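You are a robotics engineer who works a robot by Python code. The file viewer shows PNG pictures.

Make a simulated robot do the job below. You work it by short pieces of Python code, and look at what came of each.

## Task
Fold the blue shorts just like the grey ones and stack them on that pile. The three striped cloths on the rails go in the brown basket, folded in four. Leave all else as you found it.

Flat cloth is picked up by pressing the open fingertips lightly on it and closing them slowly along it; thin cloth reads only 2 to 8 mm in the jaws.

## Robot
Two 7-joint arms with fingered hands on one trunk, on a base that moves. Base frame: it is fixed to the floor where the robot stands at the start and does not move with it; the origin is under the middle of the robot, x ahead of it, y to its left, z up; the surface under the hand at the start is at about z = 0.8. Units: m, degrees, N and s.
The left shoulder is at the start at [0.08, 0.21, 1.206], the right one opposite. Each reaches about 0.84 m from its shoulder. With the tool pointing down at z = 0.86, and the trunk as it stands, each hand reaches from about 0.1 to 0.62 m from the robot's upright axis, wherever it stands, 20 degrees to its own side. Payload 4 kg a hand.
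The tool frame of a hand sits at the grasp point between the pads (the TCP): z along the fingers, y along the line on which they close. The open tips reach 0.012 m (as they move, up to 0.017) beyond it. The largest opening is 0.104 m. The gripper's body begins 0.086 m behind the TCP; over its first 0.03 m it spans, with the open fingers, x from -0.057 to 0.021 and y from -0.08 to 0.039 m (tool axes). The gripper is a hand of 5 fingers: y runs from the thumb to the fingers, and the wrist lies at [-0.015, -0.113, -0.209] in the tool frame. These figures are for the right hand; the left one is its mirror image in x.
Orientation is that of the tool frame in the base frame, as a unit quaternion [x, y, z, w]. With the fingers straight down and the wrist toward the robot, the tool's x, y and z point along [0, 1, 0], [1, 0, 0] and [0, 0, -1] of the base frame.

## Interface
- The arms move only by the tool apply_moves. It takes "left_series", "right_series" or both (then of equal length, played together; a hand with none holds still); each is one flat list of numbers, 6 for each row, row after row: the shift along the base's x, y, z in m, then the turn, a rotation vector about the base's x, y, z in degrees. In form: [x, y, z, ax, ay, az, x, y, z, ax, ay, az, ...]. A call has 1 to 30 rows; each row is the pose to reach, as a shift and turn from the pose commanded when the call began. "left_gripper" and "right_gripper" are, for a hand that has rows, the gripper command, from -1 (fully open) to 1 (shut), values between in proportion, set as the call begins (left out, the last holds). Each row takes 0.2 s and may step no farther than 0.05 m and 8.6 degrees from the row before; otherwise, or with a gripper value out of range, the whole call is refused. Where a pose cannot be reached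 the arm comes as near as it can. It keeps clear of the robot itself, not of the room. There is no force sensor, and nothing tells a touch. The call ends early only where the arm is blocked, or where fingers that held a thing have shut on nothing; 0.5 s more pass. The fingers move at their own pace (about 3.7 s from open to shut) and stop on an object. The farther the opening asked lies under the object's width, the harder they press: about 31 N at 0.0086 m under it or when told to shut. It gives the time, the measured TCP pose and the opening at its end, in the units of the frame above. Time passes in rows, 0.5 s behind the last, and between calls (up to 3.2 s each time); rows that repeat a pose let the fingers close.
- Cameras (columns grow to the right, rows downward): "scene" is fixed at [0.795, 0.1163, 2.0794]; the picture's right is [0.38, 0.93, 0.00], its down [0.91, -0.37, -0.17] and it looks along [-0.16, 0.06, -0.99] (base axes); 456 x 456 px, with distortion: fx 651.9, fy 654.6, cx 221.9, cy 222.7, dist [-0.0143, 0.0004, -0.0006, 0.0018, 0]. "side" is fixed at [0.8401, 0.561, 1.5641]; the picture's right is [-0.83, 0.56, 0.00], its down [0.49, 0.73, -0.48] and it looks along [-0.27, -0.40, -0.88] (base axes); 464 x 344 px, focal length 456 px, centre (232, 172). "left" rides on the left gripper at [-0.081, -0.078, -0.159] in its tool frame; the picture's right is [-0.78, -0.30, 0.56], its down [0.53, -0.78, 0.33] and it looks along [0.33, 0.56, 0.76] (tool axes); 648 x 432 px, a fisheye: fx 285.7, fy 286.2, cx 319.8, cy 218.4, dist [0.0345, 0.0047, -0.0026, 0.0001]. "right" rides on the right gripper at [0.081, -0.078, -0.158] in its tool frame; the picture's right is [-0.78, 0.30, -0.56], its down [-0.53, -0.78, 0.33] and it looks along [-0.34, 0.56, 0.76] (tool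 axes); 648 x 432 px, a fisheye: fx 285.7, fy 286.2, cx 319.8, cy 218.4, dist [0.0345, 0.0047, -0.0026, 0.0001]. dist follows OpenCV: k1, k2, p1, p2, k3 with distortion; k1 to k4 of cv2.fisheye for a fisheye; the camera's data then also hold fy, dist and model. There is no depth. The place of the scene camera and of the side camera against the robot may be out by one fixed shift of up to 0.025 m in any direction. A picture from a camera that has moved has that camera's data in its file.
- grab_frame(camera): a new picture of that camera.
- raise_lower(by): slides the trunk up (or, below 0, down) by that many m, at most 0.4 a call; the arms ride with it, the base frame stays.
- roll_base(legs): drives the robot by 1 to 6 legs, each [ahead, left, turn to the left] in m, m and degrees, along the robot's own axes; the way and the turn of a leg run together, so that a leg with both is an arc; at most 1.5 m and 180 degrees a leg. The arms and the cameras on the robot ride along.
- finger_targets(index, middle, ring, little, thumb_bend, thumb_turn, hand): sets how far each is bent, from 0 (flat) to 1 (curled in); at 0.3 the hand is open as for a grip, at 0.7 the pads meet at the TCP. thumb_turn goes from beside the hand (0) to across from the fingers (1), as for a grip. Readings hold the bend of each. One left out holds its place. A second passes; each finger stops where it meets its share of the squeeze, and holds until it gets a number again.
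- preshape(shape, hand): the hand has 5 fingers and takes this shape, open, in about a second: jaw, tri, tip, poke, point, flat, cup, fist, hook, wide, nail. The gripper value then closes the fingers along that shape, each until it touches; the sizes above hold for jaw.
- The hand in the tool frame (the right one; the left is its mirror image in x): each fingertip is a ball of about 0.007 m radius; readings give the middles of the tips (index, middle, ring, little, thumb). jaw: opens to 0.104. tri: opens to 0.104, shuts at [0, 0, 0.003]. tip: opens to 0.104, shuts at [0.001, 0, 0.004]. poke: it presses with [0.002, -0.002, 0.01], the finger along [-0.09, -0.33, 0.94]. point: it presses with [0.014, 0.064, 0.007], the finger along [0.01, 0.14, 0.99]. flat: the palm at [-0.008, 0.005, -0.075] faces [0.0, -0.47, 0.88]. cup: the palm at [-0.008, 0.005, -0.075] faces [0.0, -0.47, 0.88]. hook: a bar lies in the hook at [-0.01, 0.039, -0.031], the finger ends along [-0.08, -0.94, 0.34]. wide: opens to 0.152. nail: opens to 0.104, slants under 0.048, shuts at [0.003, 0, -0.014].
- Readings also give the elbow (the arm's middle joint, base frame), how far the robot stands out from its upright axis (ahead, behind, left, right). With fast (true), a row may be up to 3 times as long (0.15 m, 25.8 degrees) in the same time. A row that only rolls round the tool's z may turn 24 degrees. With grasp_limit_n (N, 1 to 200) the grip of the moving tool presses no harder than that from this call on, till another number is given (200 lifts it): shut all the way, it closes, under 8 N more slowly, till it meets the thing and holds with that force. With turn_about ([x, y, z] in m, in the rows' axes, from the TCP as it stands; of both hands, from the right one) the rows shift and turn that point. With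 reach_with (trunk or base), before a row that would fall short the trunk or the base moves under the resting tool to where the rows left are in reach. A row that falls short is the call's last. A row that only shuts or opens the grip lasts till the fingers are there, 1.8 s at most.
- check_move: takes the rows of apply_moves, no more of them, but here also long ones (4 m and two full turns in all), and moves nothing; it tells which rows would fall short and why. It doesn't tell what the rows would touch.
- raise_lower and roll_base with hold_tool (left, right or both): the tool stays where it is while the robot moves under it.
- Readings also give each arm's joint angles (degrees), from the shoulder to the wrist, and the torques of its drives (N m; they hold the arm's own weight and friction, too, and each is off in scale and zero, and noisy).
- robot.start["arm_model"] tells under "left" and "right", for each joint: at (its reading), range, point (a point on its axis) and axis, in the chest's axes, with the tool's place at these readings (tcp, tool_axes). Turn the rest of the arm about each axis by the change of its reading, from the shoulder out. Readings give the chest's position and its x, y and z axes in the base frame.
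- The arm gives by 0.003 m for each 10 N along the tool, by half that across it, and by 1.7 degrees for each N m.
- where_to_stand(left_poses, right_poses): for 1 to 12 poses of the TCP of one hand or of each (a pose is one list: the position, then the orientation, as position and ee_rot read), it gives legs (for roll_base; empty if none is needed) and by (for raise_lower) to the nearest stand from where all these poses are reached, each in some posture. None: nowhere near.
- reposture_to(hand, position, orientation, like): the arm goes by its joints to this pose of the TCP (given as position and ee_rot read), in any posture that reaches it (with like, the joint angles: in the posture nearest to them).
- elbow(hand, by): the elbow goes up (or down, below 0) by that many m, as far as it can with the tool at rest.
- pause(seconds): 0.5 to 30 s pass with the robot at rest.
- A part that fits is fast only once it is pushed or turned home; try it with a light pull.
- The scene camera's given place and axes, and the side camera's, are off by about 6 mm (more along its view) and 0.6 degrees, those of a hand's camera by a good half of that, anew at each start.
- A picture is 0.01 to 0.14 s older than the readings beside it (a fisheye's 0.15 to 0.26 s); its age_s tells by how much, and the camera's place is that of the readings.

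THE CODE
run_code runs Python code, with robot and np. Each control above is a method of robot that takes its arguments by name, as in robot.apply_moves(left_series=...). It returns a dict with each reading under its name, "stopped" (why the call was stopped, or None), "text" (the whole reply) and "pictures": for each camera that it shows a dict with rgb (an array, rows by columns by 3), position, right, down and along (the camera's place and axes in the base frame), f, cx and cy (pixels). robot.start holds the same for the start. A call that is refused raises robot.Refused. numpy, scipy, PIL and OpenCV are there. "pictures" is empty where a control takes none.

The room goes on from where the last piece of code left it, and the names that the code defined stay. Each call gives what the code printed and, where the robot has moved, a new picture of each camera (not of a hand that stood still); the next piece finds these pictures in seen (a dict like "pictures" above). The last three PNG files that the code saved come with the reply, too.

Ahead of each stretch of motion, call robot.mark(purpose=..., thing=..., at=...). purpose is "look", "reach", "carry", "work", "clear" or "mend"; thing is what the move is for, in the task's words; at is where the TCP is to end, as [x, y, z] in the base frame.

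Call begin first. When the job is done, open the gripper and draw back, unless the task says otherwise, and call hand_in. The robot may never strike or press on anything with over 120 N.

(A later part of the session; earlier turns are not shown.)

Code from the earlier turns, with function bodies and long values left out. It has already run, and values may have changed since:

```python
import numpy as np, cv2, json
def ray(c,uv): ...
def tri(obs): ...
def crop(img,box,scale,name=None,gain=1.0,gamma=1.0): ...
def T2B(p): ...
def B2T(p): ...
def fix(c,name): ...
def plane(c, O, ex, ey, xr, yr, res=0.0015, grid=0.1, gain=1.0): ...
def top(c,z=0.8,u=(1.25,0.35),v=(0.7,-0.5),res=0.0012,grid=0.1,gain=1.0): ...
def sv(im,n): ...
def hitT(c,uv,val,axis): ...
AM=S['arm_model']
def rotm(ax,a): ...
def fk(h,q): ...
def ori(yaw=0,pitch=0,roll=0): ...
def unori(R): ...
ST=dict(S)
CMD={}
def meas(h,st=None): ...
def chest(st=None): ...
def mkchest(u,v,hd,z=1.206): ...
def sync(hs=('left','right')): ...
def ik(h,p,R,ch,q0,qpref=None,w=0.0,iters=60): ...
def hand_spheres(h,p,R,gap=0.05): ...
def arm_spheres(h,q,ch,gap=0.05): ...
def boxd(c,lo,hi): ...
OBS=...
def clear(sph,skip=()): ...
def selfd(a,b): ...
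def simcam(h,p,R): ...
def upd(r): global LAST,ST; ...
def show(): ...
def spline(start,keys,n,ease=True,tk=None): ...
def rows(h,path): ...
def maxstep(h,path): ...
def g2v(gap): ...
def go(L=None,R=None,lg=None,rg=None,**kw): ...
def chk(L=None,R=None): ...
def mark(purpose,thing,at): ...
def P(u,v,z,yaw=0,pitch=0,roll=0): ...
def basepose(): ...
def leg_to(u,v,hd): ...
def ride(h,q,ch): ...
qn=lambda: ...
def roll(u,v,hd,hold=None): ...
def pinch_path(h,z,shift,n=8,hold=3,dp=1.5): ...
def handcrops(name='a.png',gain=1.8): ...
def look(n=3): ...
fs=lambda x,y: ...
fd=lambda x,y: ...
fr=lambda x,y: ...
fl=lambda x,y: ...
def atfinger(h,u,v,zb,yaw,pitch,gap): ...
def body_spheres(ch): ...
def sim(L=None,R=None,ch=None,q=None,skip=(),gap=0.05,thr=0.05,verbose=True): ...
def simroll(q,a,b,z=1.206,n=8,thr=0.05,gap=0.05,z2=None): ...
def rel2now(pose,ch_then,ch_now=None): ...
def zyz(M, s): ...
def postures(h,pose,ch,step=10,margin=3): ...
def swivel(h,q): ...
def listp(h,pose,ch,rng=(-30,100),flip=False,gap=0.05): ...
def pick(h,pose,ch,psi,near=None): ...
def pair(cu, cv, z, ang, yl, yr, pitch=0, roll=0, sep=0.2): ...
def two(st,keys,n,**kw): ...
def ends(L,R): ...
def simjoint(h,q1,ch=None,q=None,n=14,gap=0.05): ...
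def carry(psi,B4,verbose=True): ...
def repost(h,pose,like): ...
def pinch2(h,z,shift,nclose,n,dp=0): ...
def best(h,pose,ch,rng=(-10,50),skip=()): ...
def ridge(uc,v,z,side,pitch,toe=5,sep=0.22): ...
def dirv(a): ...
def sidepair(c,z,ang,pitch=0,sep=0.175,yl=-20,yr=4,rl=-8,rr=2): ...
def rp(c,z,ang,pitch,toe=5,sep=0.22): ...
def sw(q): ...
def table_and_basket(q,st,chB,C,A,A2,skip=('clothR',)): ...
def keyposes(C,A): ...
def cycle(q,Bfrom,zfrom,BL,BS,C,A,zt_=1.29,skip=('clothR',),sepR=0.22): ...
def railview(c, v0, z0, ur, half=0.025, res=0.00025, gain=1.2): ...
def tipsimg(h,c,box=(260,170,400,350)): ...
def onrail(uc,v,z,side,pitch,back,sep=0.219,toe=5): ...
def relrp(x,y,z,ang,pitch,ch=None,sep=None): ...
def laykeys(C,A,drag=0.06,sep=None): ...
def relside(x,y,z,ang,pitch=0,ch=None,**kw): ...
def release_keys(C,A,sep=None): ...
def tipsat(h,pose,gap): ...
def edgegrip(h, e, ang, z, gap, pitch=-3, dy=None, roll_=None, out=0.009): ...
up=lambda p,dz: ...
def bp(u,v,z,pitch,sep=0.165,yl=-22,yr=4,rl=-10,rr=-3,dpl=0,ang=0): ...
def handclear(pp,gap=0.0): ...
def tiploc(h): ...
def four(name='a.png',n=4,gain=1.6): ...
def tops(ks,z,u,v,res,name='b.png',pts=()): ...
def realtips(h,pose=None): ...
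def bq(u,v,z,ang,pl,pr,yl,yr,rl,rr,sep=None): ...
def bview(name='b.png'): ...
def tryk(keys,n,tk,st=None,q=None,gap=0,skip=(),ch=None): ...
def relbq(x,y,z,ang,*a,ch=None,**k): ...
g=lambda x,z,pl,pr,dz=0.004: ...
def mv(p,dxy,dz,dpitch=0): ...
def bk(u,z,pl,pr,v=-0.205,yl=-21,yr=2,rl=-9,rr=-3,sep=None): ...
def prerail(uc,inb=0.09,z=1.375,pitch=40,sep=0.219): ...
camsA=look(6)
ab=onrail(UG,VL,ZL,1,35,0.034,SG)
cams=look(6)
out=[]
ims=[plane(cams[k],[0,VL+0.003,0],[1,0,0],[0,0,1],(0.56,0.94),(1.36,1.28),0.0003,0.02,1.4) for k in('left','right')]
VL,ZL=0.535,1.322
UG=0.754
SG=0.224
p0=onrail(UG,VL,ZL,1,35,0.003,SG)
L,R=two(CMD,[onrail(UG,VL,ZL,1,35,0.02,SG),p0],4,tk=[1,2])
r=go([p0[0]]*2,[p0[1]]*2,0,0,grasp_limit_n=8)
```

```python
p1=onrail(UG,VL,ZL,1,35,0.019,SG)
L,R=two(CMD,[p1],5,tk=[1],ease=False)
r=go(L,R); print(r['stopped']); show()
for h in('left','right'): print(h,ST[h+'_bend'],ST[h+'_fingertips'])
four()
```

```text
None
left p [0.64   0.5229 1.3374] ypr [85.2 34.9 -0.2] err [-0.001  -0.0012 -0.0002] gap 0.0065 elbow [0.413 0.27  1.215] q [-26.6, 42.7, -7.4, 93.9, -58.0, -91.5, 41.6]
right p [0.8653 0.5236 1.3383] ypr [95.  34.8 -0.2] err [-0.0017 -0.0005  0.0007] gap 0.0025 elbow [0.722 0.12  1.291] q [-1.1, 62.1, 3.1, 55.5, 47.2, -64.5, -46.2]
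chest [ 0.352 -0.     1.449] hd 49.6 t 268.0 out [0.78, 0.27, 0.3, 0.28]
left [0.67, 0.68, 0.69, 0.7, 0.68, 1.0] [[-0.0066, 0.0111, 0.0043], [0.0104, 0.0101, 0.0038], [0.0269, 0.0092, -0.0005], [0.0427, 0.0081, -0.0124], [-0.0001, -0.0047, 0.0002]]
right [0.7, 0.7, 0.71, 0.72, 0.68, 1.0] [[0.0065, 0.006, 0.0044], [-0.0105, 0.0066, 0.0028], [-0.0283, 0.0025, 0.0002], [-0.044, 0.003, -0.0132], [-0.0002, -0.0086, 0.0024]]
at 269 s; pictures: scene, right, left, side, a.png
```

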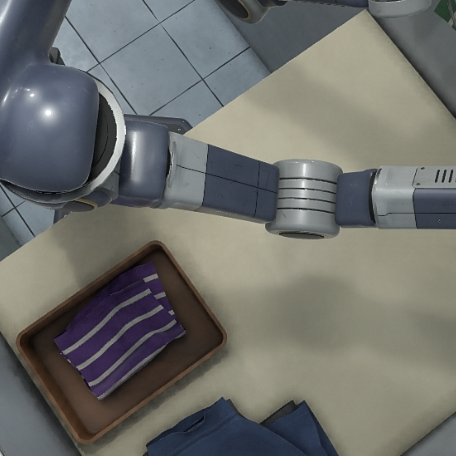

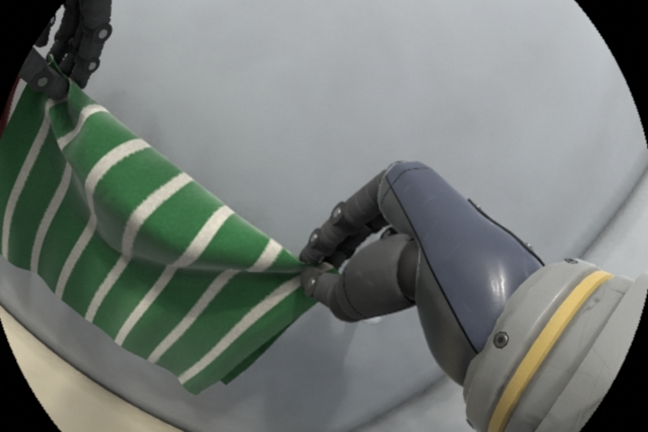

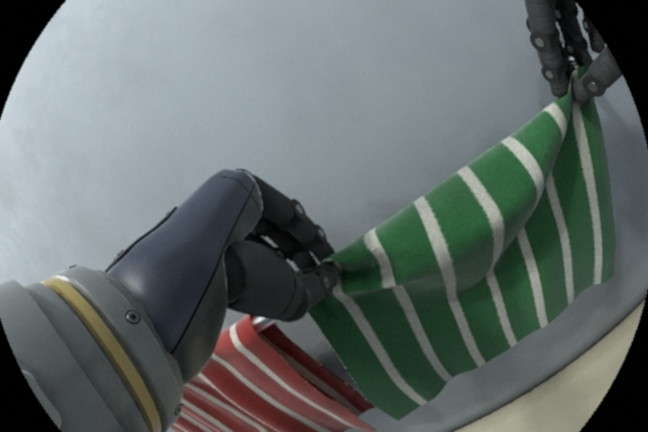

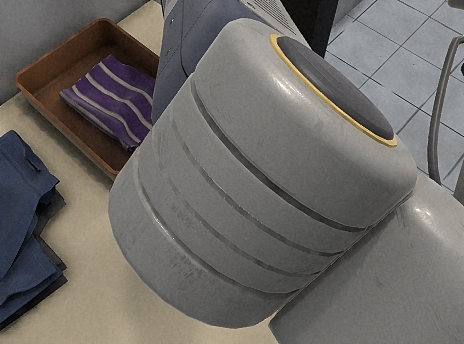

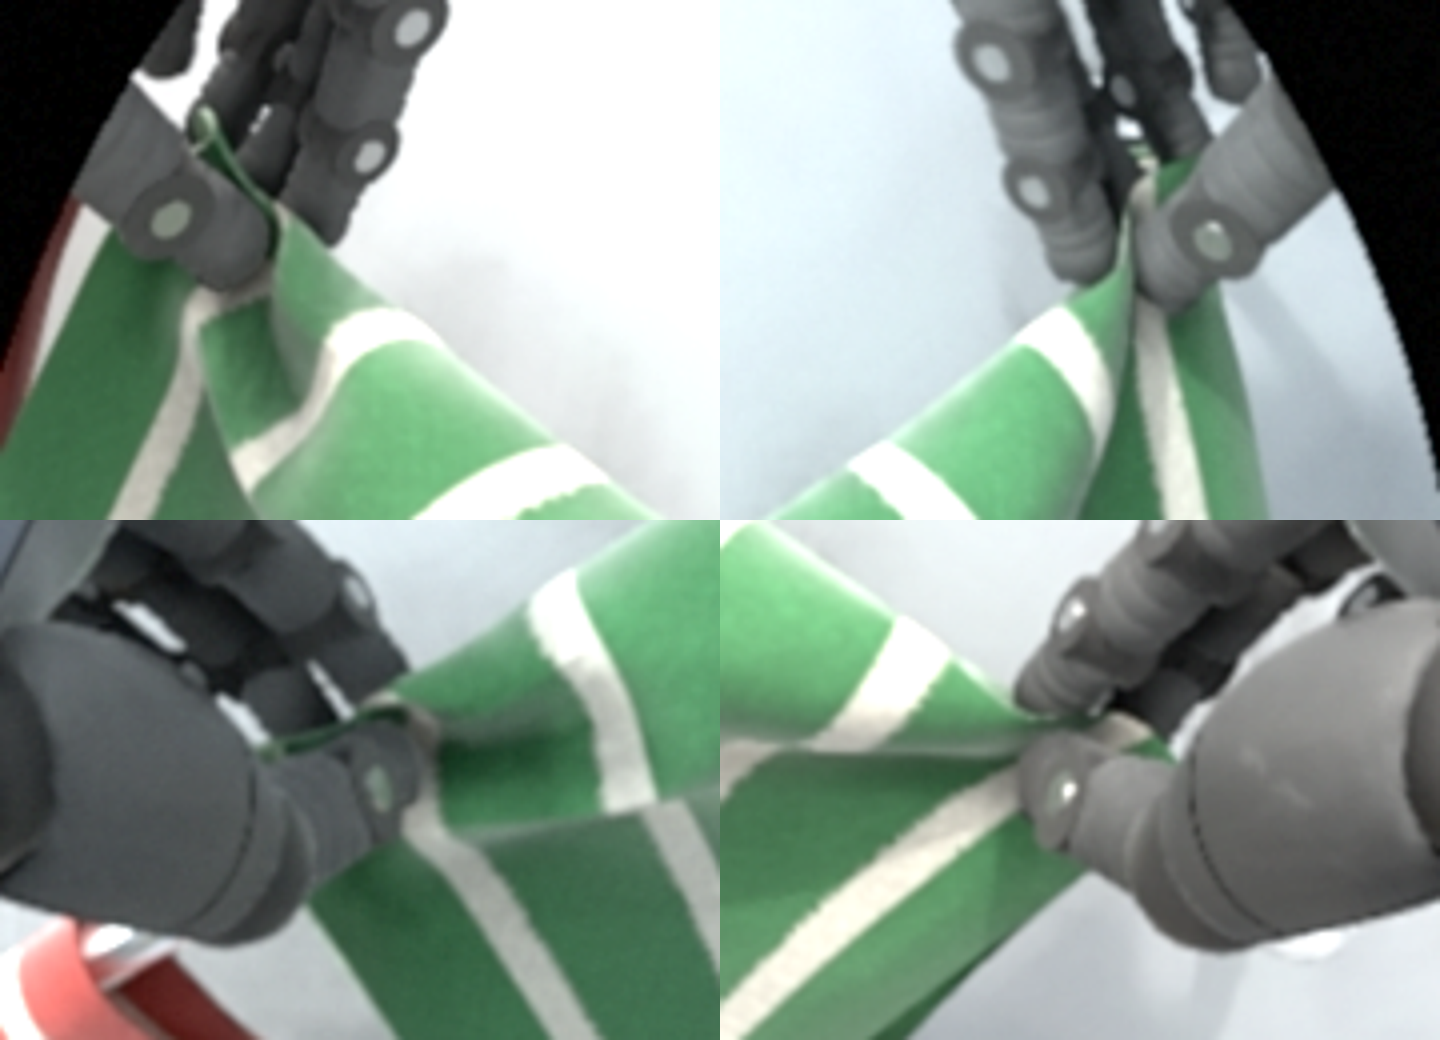

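```python
def simm(L,R,ch,q,gap=0.02,skip=()):
    q=dict(q); B=body_spheres(ch); m={'ik':0,'j6':0,'self':9,'body':9,'obs':(9,''),'j4':999,'jl':999}
    for i in range(len(L)):
        sp={}
        for h,pa in(('left',L),('right',R)):
            q[h],e,ea=ik(h,pa[i][0],pa[i][1],ch,q[h]); m['ik']=max(m['ik'],round(e+ea*0.002,3)); m['j6']=max(m['j6'],int(abs(q[h][5]))); m['j4']=min(m['j4'],int(q[h][3]))
            lim=np.array(AM[h]['range']); m['jl']=min(m['jl'],int(np.min(np.minimum(q[h]-lim[:,0],lim[:,1]-q[h]))))
            sp[h]=arm_spheres(h,q[h],ch,gap)
            for o,(d,nm) in clear(sp[h],skip+('table',)).items(): m['obs']=min(m['obs'],(d,h[0]+':'+o+':'+nm))
            m['body']=min(m['body'],selfd([s for s in sp[h] if s[0] not in('shoulder','upper')],B)[0])
        m['self']=min(m['self'],selfd(sp['left'],sp['right'])[0])
    return q,m
QN={'left':np.array([-0.6,23.0,-2.5,89.8,19.0,-79.6,-14.9]),'right':np.array([-23.3,19.9,7.1,94.7,-9.8,-77.9,14.1])}
def foldkeys(C,A2,sep=0.165):
    d=dirv(A2); f=lambda s,z,pl,pr,yl=-14,yr=10,rl=-5,rr=3: bq(*(C+s*d),z,A2,pl,pr,yl,yr,rl,rr,sep=sep)
    return [f(0.12,0.812,0,0),f(0.07,0.87,0,8),f(0,0.915,-6,4),f(-0.065,0.88,-12,-2),f(-0.112,0.828,-16,-6),f(-0.155,0.84,-15,-6),f(-0.1,0.885,-8,-3),f(-0.01,0.812,0,0)]
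def evalS2(C,A2,BS):
    ch=mkchest(*BS,1.29); st={h:ride(h,QN[h],ch) for h in QN}
    L,R=two(st,foldkeys(np.array(C),A2),24,tk=[2,3,4,5,6,6.7,7.7,9]); q,m=simm(L,R,ch,QN)
    return m
for C,A2,BS in [((0.72,0.215),-35,(0.24,0.16,-20)),((0.76,0.21),-35,(0.24,0.2,-20)),((0.76,0.19),-20,(0.24,0.2,-10)),((0.76,0.19),-20,(0.24,0.2,-20)),((0.74,0.19),-20,(0.22,0.2,-15)),((0.74,0.18),-10,(0.22,0.19,-5))]:
    print(C,A2,BS,evalS2(C,A2,BS))
def evalS1(C,A,BL):
    ch=mkchest(*BL,1.29); C=np.array(C)
    ch0=mkchest(0,0,0,1.29); s0=tuple(rel2now(p,ch0,ch) for p in rp([0.5,0.0],1.2,0,34,sep=0.226))
    st={h:ride(h,QN[h],ch) for h in QN}; L,R=two(st,[s0],8); q,_=simm(L,R,ch,QN)
    L,R=two(ends(L,R),laykeys(C,A),16,tk=[2,2.8,4.4,5.7,6.6]); q,m=simm(L,R,ch,q,0); return m
for C,A,BL in [((0.715,0.225),55,(0.25,0.03,30)),((0.76,0.19),70,(0.3,-0.03,35)),((0.76,0.19),70,(0.33,-0.05,40)),((0.74,0.19),70,(0.3,-0.06,40)),((0.74,0.19),70,(0.28,-0.04,30)),((0.74,0.18),80,(0.32,-0.06,40)),((0.74,0.19),70,(0.35,0,50))]:
    print(C,A,BL,evalS1(C,A,BL))
```

```text
(0.72, 0.215) -35 (0.24, 0.16, -20) {'ik': 0, 'j6': 100, 'self': -0.007, 'body': 0.101, 'obs': (-0.01, 'r:bL:tip'), 'j4': 52, 'jl': 14}
(0.76, 0.21) -35 (0.24, 0.2, -20) {'ik': 0, 'j6': 95, 'self': -0.001, 'body': 0.121, 'obs': (-0.012, 'r:bL:tip'), 'j4': 41, 'jl': 19}
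(0.76, 0.19) -20 (0.24, 0.2, -10) {'ik': 0, 'j6': 86, 'self': -0.001, 'body': 0.101, 'obs': (0.004, 'r:pile:fing'), 'j4': 40, 'jl': 28}
(0.76, 0.19) -20 (0.24, 0.2, -20) {'ik': 0, 'j6': 89, 'self': -0.001, 'body': 0.07, 'obs': (-0.009, 'r:bL:tip'), 'j4': 33, 'jl': 25}
(0.74, 0.19) -20 (0.22, 0.2, -15) {'ik': 0, 'j6': 88, 'self': -0.001, 'body': 0.086, 'obs': (0.007, 'r:bL:tip'), 'j4': 42, 'jl': 26}
(0.74, 0.18) -10 (0.22, 0.19, -5) {'ik': 0, 'j6': 84, 'self': -0.001, 'body': 0.1, 'obs': (0.018, 'r:pile:fing'), 'j4': 42, 'jl': 30}
(0.715, 0.225) 55 (0.25, 0.03, 30) {'ik': 0, 'j6': 88, 'self': 0.03, 'body': 0.09, 'obs': (0.02, 'l:clothL:fing'), 'j4': 65, 'jl': 22}
(0.76, 0.19) 70 (0.3, -0.03, 35) {'ik': 0, 'j6': 98, 'self': 0.006, 'body': 0.103, 'obs': (0.016, 'r:bF:palm'), 'j4': 57, 'jl': 16}
(0.76, 0.19) 70 (0.33, -0.05, 40) {'ik': 0, 'j6': 96, 'self': 0.027, 'body': 0.103, 'obs': (0.016, 'r:bF:palm'), 'j4': 67, 'jl': 18}
(0.74, 0.19) 70 (0.3, -0.06, 40) {'ik': 0, 'j6': 94, 'self': 0.03, 'body': 0.105, 'obs': (0.015, 'r:bF:palm'), 'j4': 62, 'jl': 20}
(0.74, 0.19) 70 (0.28, -0.04, 30) {'ik': 0, 'j6': 99, 'self': 0.026, 'body': 0.103, 'obs': (0.015, 'r:bF:palm'), 'j4': 48, 'jl': 15}
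(0.74, 0.18) 80 (0.32, -0.06, 40) {'ik': 0, 'j6': 106, 'self': -0.032, 'body': 0.096, 'obs': (0.019, 'r:bF:thumb'), 'j4': 62, 'jl': 8}
(0.74, 0.19) 70 (0.35, 0, 50) {'ik': 0, 'j6': 101, 'self': -0.017, 'body': 0.043, 'obs': (0.015, 'r:bF:palm'), 'j4': 74, 'jl': 13}
at 269 s; pictures: none, as the robot has not moved
```

```python
SR=0.228; BL=(0.30,-0.035,40); C=np.array([0.735,0.205]); A=70
keys=[onrail(UG,VL,ZL,1,35,0.024,SG),onrail(UG,VL,ZL,1,35,0.055,0.226),ridge(UG,VL-0.105,1.41,1,38,5,SR)]
L,R,q=tryk(keys,9,[1.2,2.2,3.6],skip=('clothL',))
chn=chest(); B0=(chn[0][0],chn[0][1],49.6)
_,st=simroll(q,B0,BL,z=1.45); chL,st=simroll(q,BL,BL,z=1.45,z2=1.29,n=3)
L2,R2,q2=tryk(laykeys(C,A),24,[1.3,2.1,3.7,5,5.9],st,q,ch=chL,skip=('table',)); print(sw(q2))
```

```text
(np.float64(0.0276), np.float64(1.1)) (np.float64(0.0276), np.float64(1.1))
ikerr {'left': 0, 'right': 0} j6 {'left': 105, 'right': 79} self (0.036, 'cam', 'cam', 0) body (0.12, 'wrist', 'chest', 'left', 8)
  near {('left', 'railL'): (-0.005, 'tip', 0), ('right', 'railL'): (-0.005, 'tip', 0)}
   left [ -36.   51.  -14.   97.  -67. -106.   35.] elbow [0.458 0.25  1.246]
   right [  5.  60.   6.  75.  50. -80. -38.] elbow [0.74  0.097 1.28 ]
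roll near {} {'left': (array([0.656, 0.341, 1.413]), array([75., 38., -0.])), 'right': (array([0.881, 0.303, 1.413]), array([85., 38., -0.]))}
roll near {} {'left': (array([0.656, 0.341, 1.253]), array([75., 38., -0.])), 'right': (array([0.881, 0.303, 1.253]), array([85., 38., -0.]))}
ikerr {'left': 0, 'right': 0} j6 {'left': 103, 'right': 79} self (0.025, 'wrist', 'elbow', 23) body (0.113, 'elbow', 'col', 'right', 23)
  near {('right', 'bF'): (0.025, 'palm', 23), ('right', 'bL'): (0.025, 'palm', 23)}
   left [-57.  10. -18.  77. -49. -95.  98.] elbow [0.26  0.171 0.992]
   right [ 21.   1.   9.  86.  51. -69. -77.] elbow [ 0.482 -0.148  0.99 ]
{'left': 4, 'right': 0}
at 269 s; pictures: none, as the robot has not moved
```

```python
mark('carry','green striped cloth',[0.656,0.341,1.253])
r=go(L,R,0,0,grasp_limit_n=200); print(r['stopped'])
for h in('left','right'): print(h,ST[h+'_bend'],ST[h+'_fingertips'])
if not r['stopped']:
    r=roll(*BL); print(r['stopped']); show()
cams=look(3)
```

```text
None
left [0.65, 0.7, 0.72, 0.71, 0.72, 1.0] [[-0.0068, 0.0122, 0.0056], [0.0108, 0.0077, 0.0024], [0.0275, 0.0023, -0.0026], [0.0425, 0.0052, -0.0125], [-0.0038, -0.0004, 0.0015]]
right [0.7, 0.7, 0.73, 0.72, 0.7, 1.0] [[0.0071, 0.003, 0.0046], [-0.0139, 0.0061, 0.0043], [-0.0267, -0.0039, -0.0013], [-0.0427, 0.002, -0.0129], [-0.004, -0.0047, 0.0008]]
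None
left p [0.6578 0.3345 1.4113] ypr [75.4 38.2 -0.4] err [0. 0. 0.] gap 0.0018 elbow [0.446 0.173 1.243] q [-40.9, 50.4, -8.1, 97.6, -71.1, -102.9, 34.1]
right p [0.8823 0.2959 1.4117] ypr [85.3 38.   0. ] err [0. 0. 0.] gap 0.0 elbow [ 0.7   -0.007  1.28 ] q [5.5, 59.5, 5.7, 76.1, 49.9, -80.4, -37.7]
chest [ 0.302 -0.04   1.449] hd 39.9 t 272.7 out [0.7, 0.27, 0.3, 0.34]
at 274 s; pictures: scene, right, left, side
```

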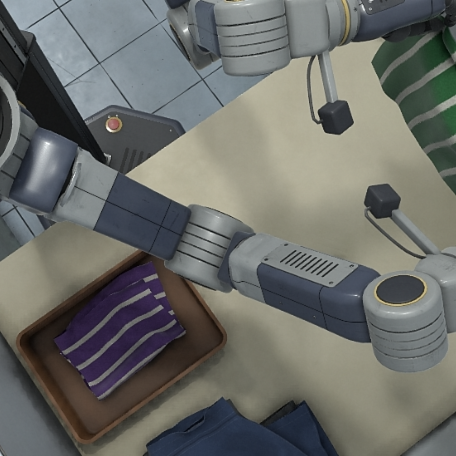

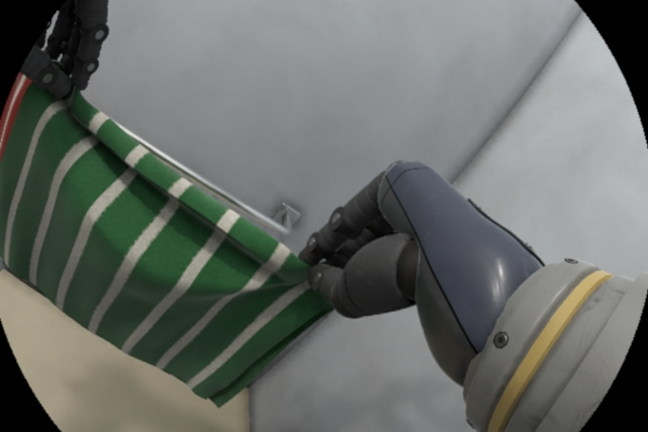

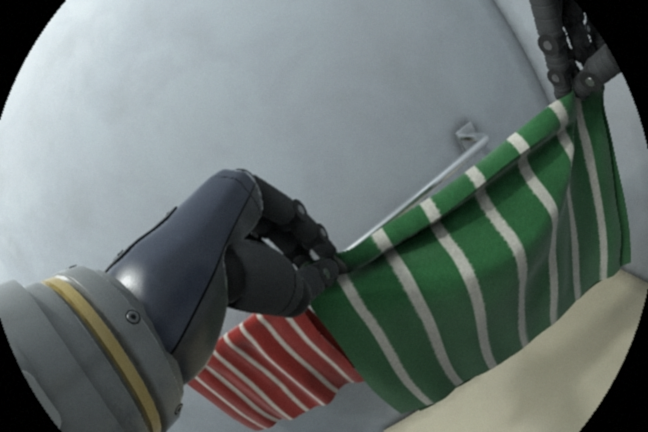

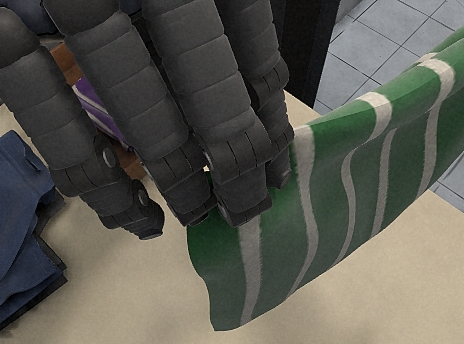

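```python
r=upd(robot.raise_lower(by=-0.16)); sync(); print(r['stopped']); show()
cams=look(5)
sv(np.hstack([np.array(crop(cams['left']['rgb'],(300,80,648,432),2.2,None,1.6,0.7)),np.array(crop(cams['right']['rgb'],(0,80,348,432),2.2,None,1.6,0.7))]),'a.png')
sv(np.array(crop(cams['side']['rgb'],(120,40,464,344),3,None,1.6,0.7)),'b.png')
```

```text
None
left p [0.6594 0.3373 1.251 ] ypr [75.5 38.1 -0.4] err [0. 0. 0.] gap 0.0018 elbow [0.447 0.172 1.083] q [-40.9, 50.6, -8.1, 97.7, -71.2, -103.1, 33.9]
right p [0.8845 0.2989 1.2507] ypr [85.2 37.9  0.2] err [0. 0. 0.] gap 0.0 elbow [ 0.702 -0.007  1.12 ] q [5.5, 59.7, 5.7, 76.1, 49.9, -80.5, -37.6]
chest [ 0.304 -0.037  1.289] hd 39.9 t 278.9 out [0.7, 0.27, 0.3, 0.34]
at 280 s; pictures: scene, right, left, side, a.png, b.png
```

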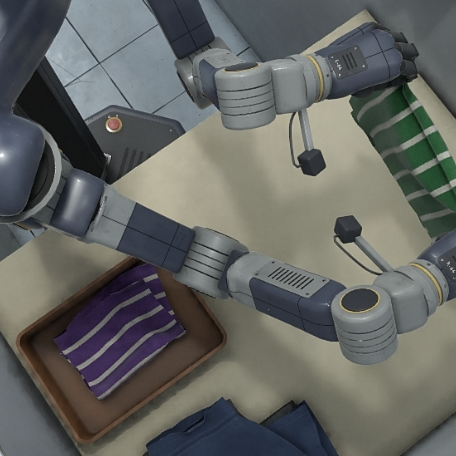

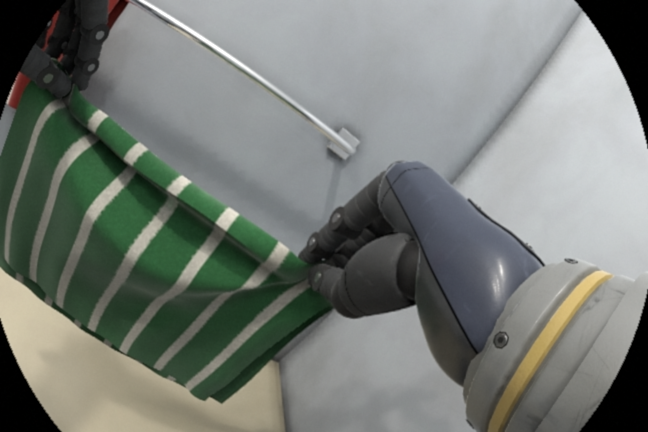

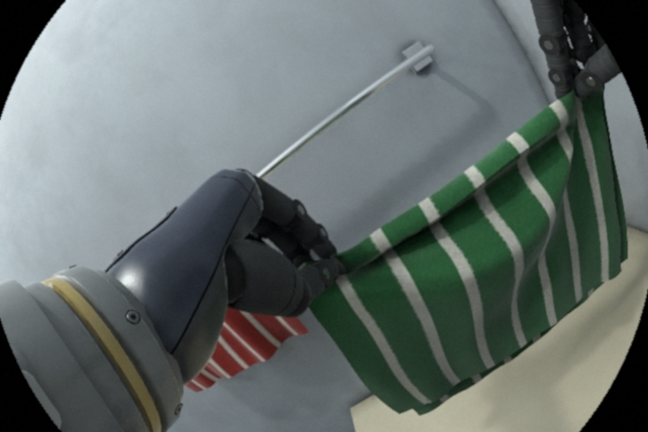

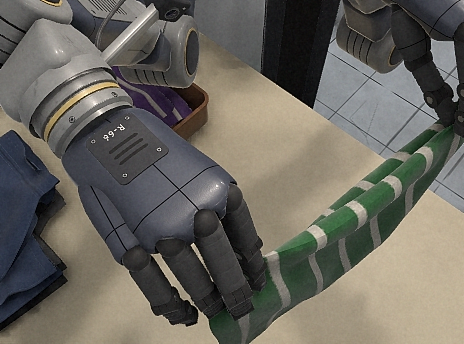

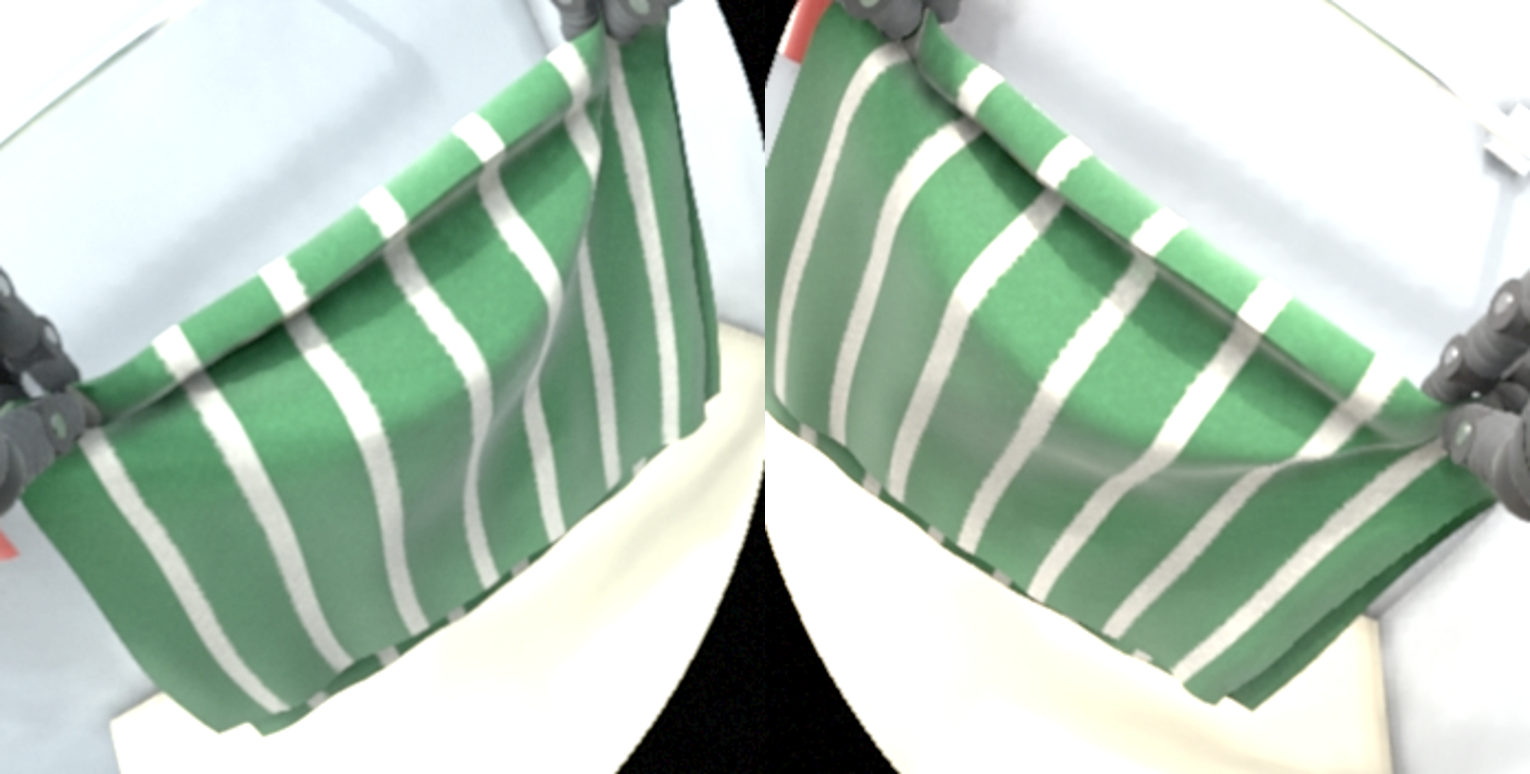

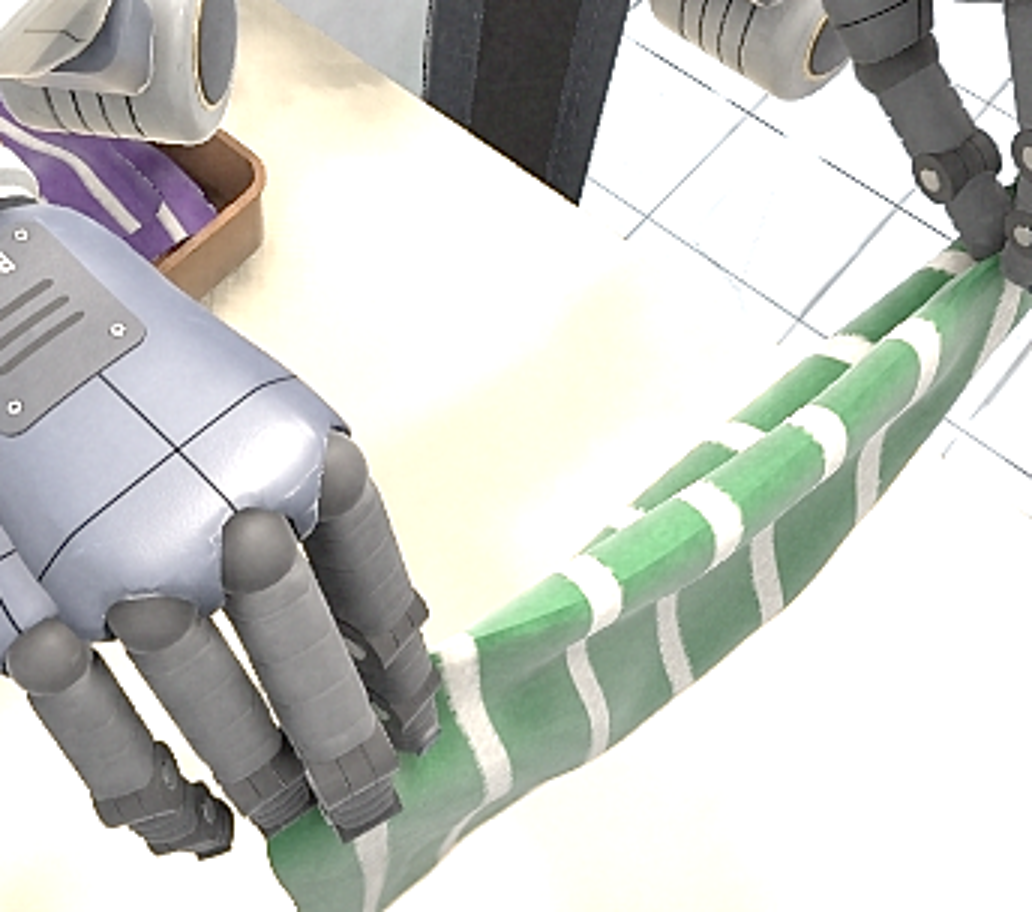

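```python
l,r_=cams['left'],cams['right']
for nm,a,b in [('front right',(619.5,271),(203,399.5)),('back right',(627,258),(221.4,402.7)),('front s4',(523,346),(90,328.5)),('back s4',(537,337),(107,343)),('front s1',(427,403),(7,262))]:
    p,e=tri([(l,a),(r_,b)]); print(nm,B2T(p).round(3),e)
```

```text
front right [0.898 0.309 1.032] [0.0007, 0.0007]
back right [0.923 0.315 1.025] [0.0002, 0.0002]
front s4 [0.757 0.326 1.048] [0.0001, 0.0001]
back s4 [0.779 0.332 1.029] [0.001, 0.001]
front s1 [0.644 0.337 1.055] [0.0006, 0.0006]
at 280 s; pictures: none, as the robot has not moved
```

```python
L,R,q=tryk(laykeys(C,A),26,[1.3,2.1,3.7,5,5.9],skip=('table',))
mark('carry','green striped cloth',L[-1][0])
r=go(L,R); print(r['stopped']); show()
cams=look(3); tops(('scene','side'),0.803,(0.98,0.5),(0.45,-0.03),0.0007)
```

```text
(np.float64(0.0378), np.float64(4.6)) (np.float64(0.0399), np.float64(4.5))
ikerr {'left': 0, 'right': 0} j6 {'left': 101, 'right': 79} self (0.029, 'wrist', 'elbow', 25) body (0.109, 'elbow', 'col', 'right', 25)
  near {('right', 'bF'): (0.025, 'palm', 25), ('right', 'bL'): (0.025, 'palm', 25)}
   left [-62.   9. -11.  78. -51. -95.  97.] elbow [0.257 0.166 0.99 ]
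   right [ 21.   1.   9.  87.  51. -68. -76.] elbow [ 0.482 -0.152  0.988]
None
left p [0.5927 0.1472 0.8231] ypr [65.  15.9 -0. ] err [ 0.0004  0.0009 -0.0009] gap 0.0018 elbow [0.256 0.168 0.989] q [-60.4, 9.3, -13.1, 78.0, -50.4, -94.8, 97.5]
right p [0.8062 0.0683 0.8232] ypr [74.9 16.2  0.1] err [-0.0004 -0.     -0.0008] gap 0.0 elbow [ 0.48  -0.151  0.988] q [20.9, 0.5, 8.8, 86.6, 51.2, -68.2, -76.5]
chest [ 0.303 -0.038  1.288] hd 39.9 t 285.7 out [0.5, 0.27, 0.3, 0.41]
at 286 s; pictures: scene, right, left, side, b.png
```

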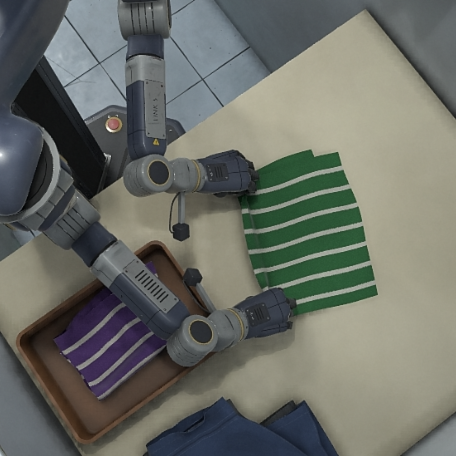

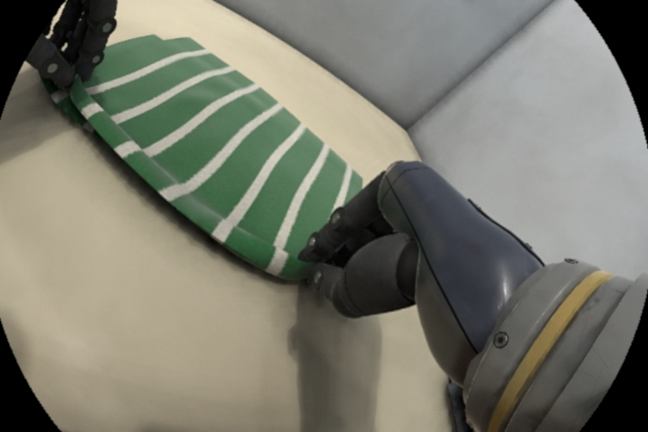

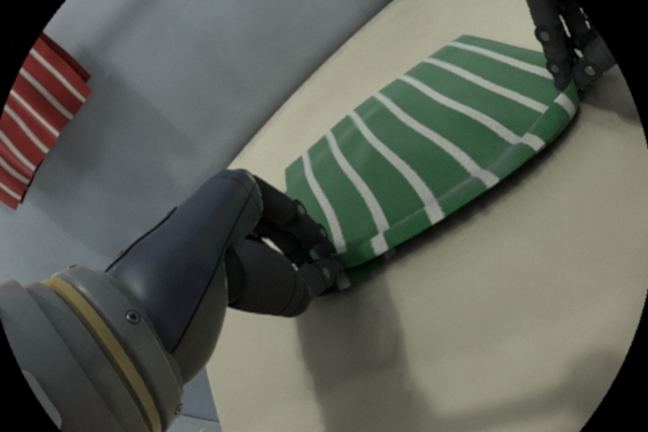

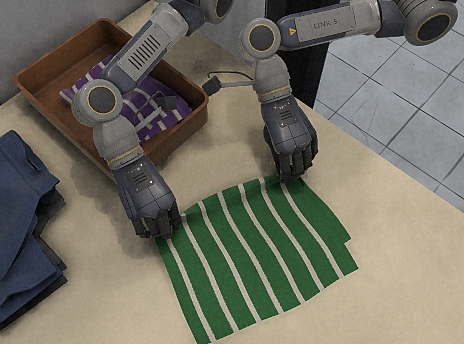

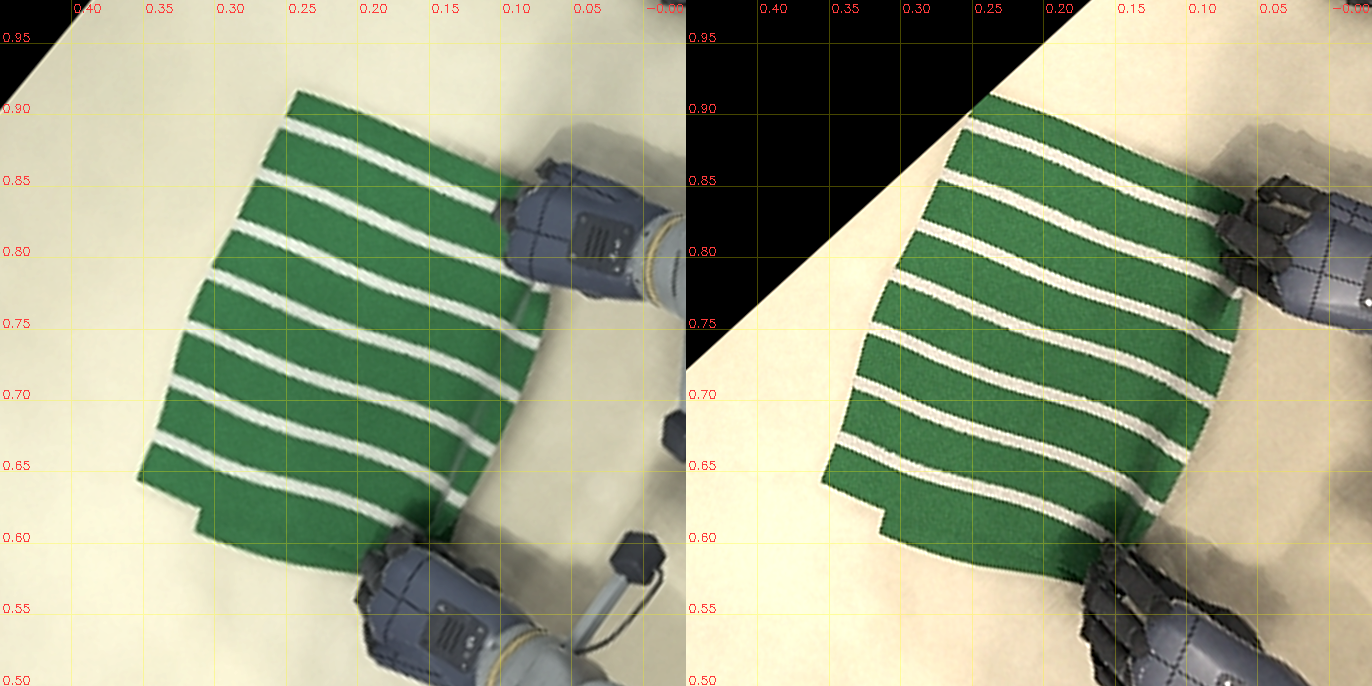

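```python
print(ST['trunk travel left (down, up)'])
ch=chest(); q0=qn()
def flipkeys(P0,A1,p0,p1,trav=0.25,toe=5):
    P0=np.array(P0); d=dirv(A1); c0=(CMD['left'][0]+CMD['right'][0])[:2]/2; Am=(70+A1)/2
    f=lambda c,z,a,p: rp(c,z,a,p,toe,SR)
    return [f(c0*0.5+P0*0.5,0.93,Am,(16+p0)/2),f(P0,1.05,A1,p0),f(P0+0.07*d,0.995,A1,p0),f(P0+0.16*d,0.925,A1,(p0+p1)/2),f(P0+trav*d,0.826,A1,p1)]
for P0,A1,p0,p1 in [((0.72,0.17),80,15,15),((0.72,0.17),80,25,20),((0.72,0.17),70,25,20),((0.70,0.18),70,25,20),((0.70,0.18),60,25,20),((0.73,0.15),70,30,20),((0.70,0.2),80,30,20),((0.68,0.2),70,30,20)]:
    L,R=two(CMD,flipkeys(P0,A1,p0,p1),16,tk=[1,2,2.8,3.8,5]); q,m=simm(L,R,ch,q0,0); print(P0,A1,p0,p1,m)
```

```text
[-0.664, 0.176]
(0.72, 0.17) 80 15 15 {'ik': 0.012, 'j6': 111, 'self': 0.023, 'body': 0.074, 'obs': (0.038, 'r:bF:palm'), 'j4': 4, 'jl': 2}
(0.72, 0.17) 80 25 20 {'ik': 0.011, 'j6': 111, 'self': 0.026, 'body': 0.078, 'obs': (0.037, 'r:bF:palm'), 'j4': 6, 'jl': 3}
(0.72, 0.17) 70 25 20 {'ik': 0, 'j6': 108, 'self': 0.032, 'body': 0.079, 'obs': (0.036, 'r:bF:palm'), 'j4': 7, 'jl': 5}
(0.7, 0.18) 70 25 20 {'ik': 0, 'j6': 108, 'self': 0.032, 'body': 0.076, 'obs': (0.036, 'r:bF:palm'), 'j4': 15, 'jl': 6}
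(0.7, 0.18) 60 25 20 {'ik': 0, 'j6': 98, 'self': 0.032, 'body': 0.079, 'obs': (0.036, 'r:bF:palm'), 'j4': 27, 'jl': 16}
(0.73, 0.15) 70 30 20 {'ik': 0, 'j6': 108, 'self': 0.03, 'body': 0.08, 'obs': (0.035, 'r:bF:palm'), 'j4': 13, 'jl': 6}
(0.7, 0.2) 80 30 20 {'ik': 0.017, 'j6': 111, 'self': 0.023, 'body': 0.086, 'obs': (0.038, 'r:bF:palm'), 'j4': 4, 'jl': 2}
(0.68, 0.2) 70 30 20 {'ik': 0, 'j6': 104, 'self': 0.032, 'body': 0.079, 'obs': (0.037, 'r:bF:palm'), 'j4': 15, 'jl': 10}
at 286 s; pictures: none, as the robot has not moved
```

```python
for C_,A2,BS in [((0.75,0.316),-20,(0.22,0.2,0)),((0.75,0.316),-20,(0.22,0.2,-10)),((0.76,0.28),-20,(0.22,0.2,-5)),((0.745,0.30),-15,(0.22,0.2,0)),((0.745,0.30),-12,(0.22,0.19,5)),((0.75,0.27),-15,(0.23,0.19,0))]:
    print(C_,A2,BS,evalS2(C_,A2,BS))
for P0,A1,p0,p1,tr in [((0.705,0.15),75,30,20,0.245),((0.71,0.14),75,30,22,0.245),((0.70,0.16),76,32,22,0.24),((0.72,0.14),76,32,22,0.24)]:
    L,R=two(CMD,flipkeys(P0,A1,p0,p1,tr,toe=6),16,tk=[1,2,2.8,3.8,5]); q,m=simm(L,R,ch,q0,0); print(P0,A1,p0,p1,m)
```

```text
(0.75, 0.316) -20 (0.22, 0.2, 0) {'ik': 0, 'j6': 91, 'self': -0.001, 'body': 0.127, 'obs': (-0.054, 'l:clothL:wrist'), 'j4': 20, 'jl': 18}
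(0.75, 0.316) -20 (0.22, 0.2, -10) {'ik': 0, 'j6': 94, 'self': -0.001, 'body': 0.124, 'obs': (-0.054, 'l:clothL:wrist'), 'j4': 29, 'jl': 20}
(0.76, 0.28) -20 (0.22, 0.2, -5) {'ik': 0, 'j6': 90, 'self': -0.001, 'body': 0.128, 'obs': (-0.021, 'l:clothL:wrist'), 'j4': 25, 'jl': 23}
(0.745, 0.3) -15 (0.22, 0.2, 0) {'ik': 0, 'j6': 88, 'self': -0.001, 'body': 0.127, 'obs': (-0.028, 'l:clothL:wrist'), 'j4': 30, 'jl': 26}
(0.745, 0.3) -12 (0.22, 0.19, 5) {'ik': 0, 'j6': 87, 'self': -0.001, 'body': 0.127, 'obs': (-0.02, 'l:clothL:wrist'), 'j4': 23, 'jl': 21}
(0.75, 0.27) -15 (0.23, 0.19, 0) {'ik': 0, 'j6': 87, 'self': -0.001, 'body': 0.12, 'obs': (0.001, 'l:clothL:wrist'), 'j4': 32, 'jl': 27}
(0.705, 0.15) 75 30 20 {'ik': 0, 'j6': 112, 'self': 0.022, 'body': 0.067, 'obs': (0.035, 'r:bF:palm'), 'j4': 23, 'jl': 2}
(0.71, 0.14) 75 30 22 {'ik': 0, 'j6': 111, 'self': 0.012, 'body': 0.066, 'obs': (0.034, 'r:bF:palm'), 'j4': 24, 'jl': 3}
(0.7, 0.16) 76 32 22 {'ik': 0, 'j6': 111, 'self': 0.026, 'body': 0.072, 'obs': (0.035, 'r:bF:palm'), 'j4': 22, 'jl': 3}
(0.72, 0.14) 76 32 22 {'ik': 0, 'j6': 111, 'self': 0.006, 'body': 0.075, 'obs': (0.034, 'r:bF:palm'), 'j4': 21, 'jl': 3}
at 286 s; pictures: none, as the robot has not moved
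```

```python
OBS['clothL']=([0.25,0.505,1.095],[0.57,0.555,1.335])
P0=np.array([0.712,0.145]); d=dirv(74); f=lambda c,z,a,p: rp(c,z,a,p,6,SR)
KFl=[f(np.array([0.708,0.132]),0.93,70,24),f(P0,1.05,70,32),f(P0+0.07*d,0.995,72,30),f(P0+0.16*d,0.925,74,24),f(P0+0.245*d,0.826,75,18)]
L,R,q=tryk(KFl,24,[1.1,2.2,3.2,4.3,5.6],skip=('table',)); chk(L,R); print(L[-1][0],R[-1][0])
```

```text
(np.float64(0.0452), np.float64(2.5)) (np.float64(0.0452), np.float64(2.5))
ikerr {'left': 0, 'right': 0} j6 {'left': 109, 'right': 84} self (0.03, 'wrist', 'elbow', 0) body (0.072, 'wrist', 'chest', 'left', 9)
  near {('right', 'bF'): (0.032, 'palm', 0), ('right', 'bL'): (0.032, 'palm', 0)}
   left [-30.  18.   3.  67. -53. -59.  73.] elbow [0.301 0.184 0.998]
   right [ -1.  49.   1.  20.  58. -38. -79.] elbow [ 0.659 -0.009  1.078]
check: every row is in reach
[0.66941561 0.41001449 0.826     ] [0.8896467  0.35100374 0.826     ]
at 286 s; pictures: scene, side
```

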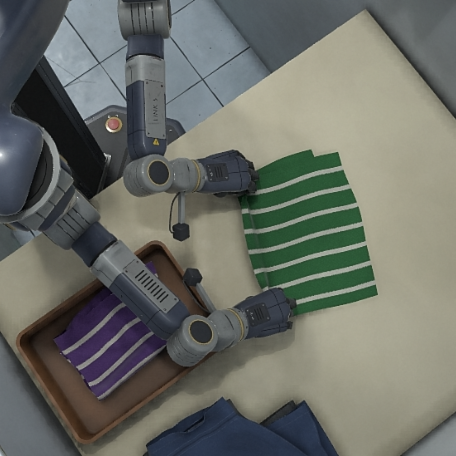

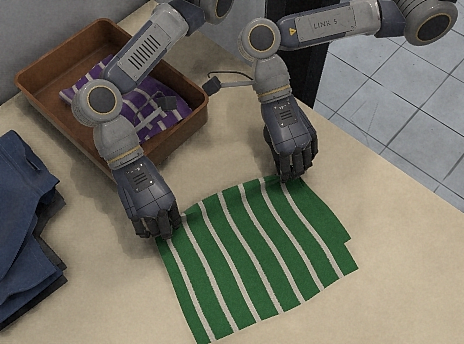

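```python
mark('mend','green striped cloth',KFl[-1][0][0])
L,R=two(CMD,[KFl[0],f(P0,1.055,70,32)],10,tk=[1,2.1])
r=go(L,R); print(r['stopped'])
if not r['stopped']:
    L,R=two(CMD,[f(P0+0.012*d,1.028,70,32),f(P0+0.075*d,0.99,72,30)]+KFl[3:],16,tk=[0.5,1.4,2.6,3.9]); print(maxstep('left',L))
    r=go(L,R); print(r['stopped'])
show()
cams=look(3); tops(('scene','side'),0.803,(0.98,0.5),(0.5,0.05),0.0007)
```

```text
None
(np.float64(0.0339), np.float64(2.0))
None
left p [0.6702 0.4099 0.8246] ypr [68.8 18.  -0.1] err [ 0.0008 -0.0002 -0.0014] gap 0.0018 elbow [0.299 0.183 0.997] q [-31.1, 17.6, 4.8, 67.2, -53.5, -58.9, 73.4]
right p [0.8899 0.3505 0.8251] ypr [81.  18.  -0.3] err [ 0.0003 -0.0005 -0.0009] gap 0.0 elbow [ 0.654 -0.011  1.073] q [-1.1, 47.7, 1.2, 22.7, 57.2, -38.5, -77.7]
chest [ 0.304 -0.036  1.289] hd 39.9 t 292.5 out [0.75, 0.27, 0.3, 0.28]
at 293 s; pictures: scene, right, left, side, b.png
```

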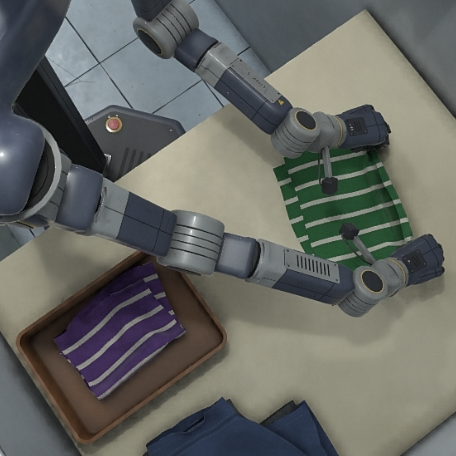

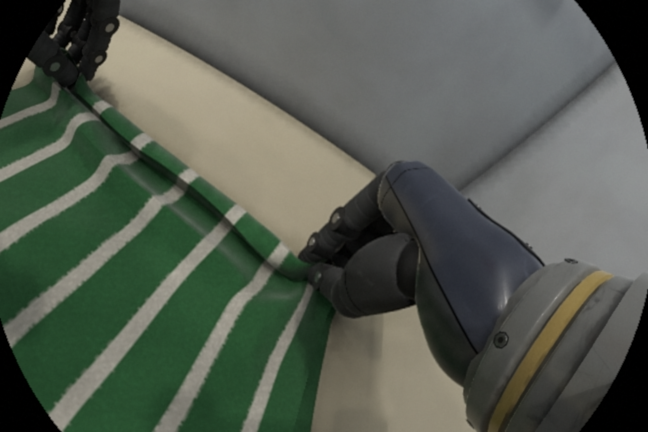

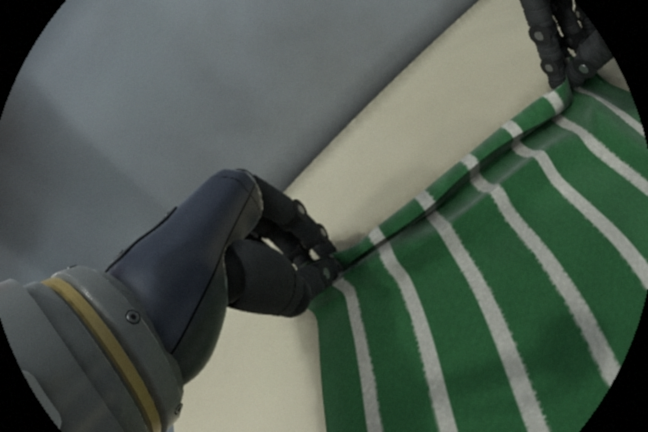

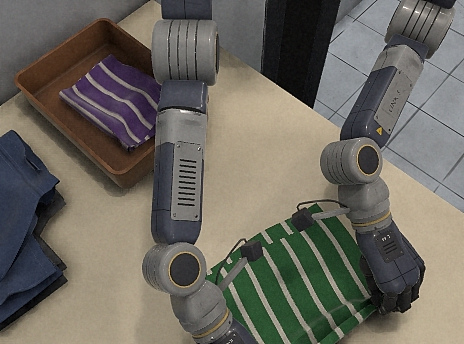

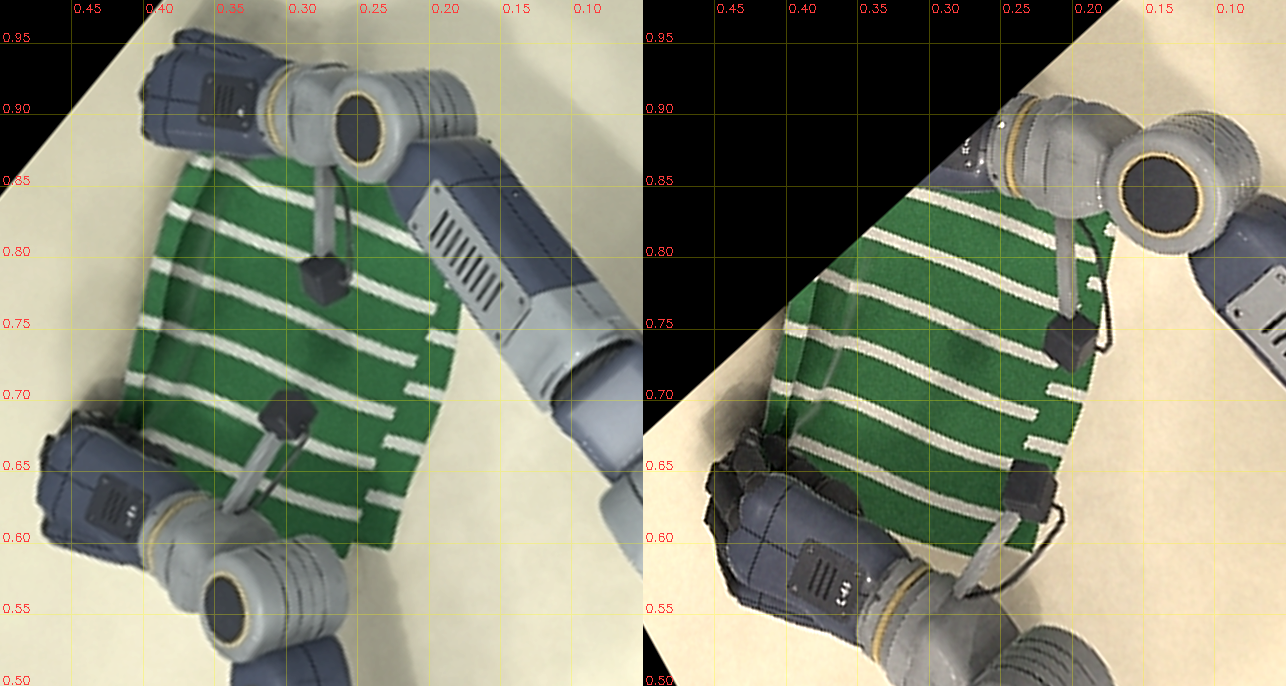

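```python
Rc=(CMD['left'][0]+CMD['right'][0])[:2]/2; d=dirv(75)
BS=(0.23,0.19,0); A2=-16
prel=relbq(0.56,0.0,0.94,A2,2,2,-6,18,-1,7,sep=0.18)
KRl=[f(Rc+0.004*d,0.827,75,20),f(Rc+0.018*d,0.838,75,28),f(Rc+0.02*d,0.88,72,26),prel]
L,R,q=tryk(KRl,19,[1.5,3,4.2,8.5],gap=0.035,skip=('table',)); chk(L,R); print(sw(q))
chS,st=simroll(q,(0.304,-0.036,39.9),BS,z=1.29)
```

```text
(np.float64(0.0287), np.float64(8.8)) (np.float64(0.0283), np.float64(6.9))
ikerr {'left': 0, 'right': 0} j6 {'left': 73, 'right': 74} self (0.021, 'cam', 'cam', 15) body (0.154, 'elbow', 'col', 'left', 5)
  near {}
   left [-12.  30.   6.  81.   8. -73. -15.] elbow [0.348 0.233 1.02 ]
   right [-14.  20.   1.  95.  -2. -75.  13.] elbow [ 0.547 -0.082  1.   ]
check: every row is in reach
{'left': -3, 'right': 0}
roll near {('left', 'clothL'): (0.031, 'shoulder', 8)} {'left': (array([0.815, 0.277, 0.941]), array([-22.,   2.,  -1.])), 'right': (array([0.765, 0.103, 0.941]), array([2., 2., 7.]))}
at 293 s; pictures: scene, side
```

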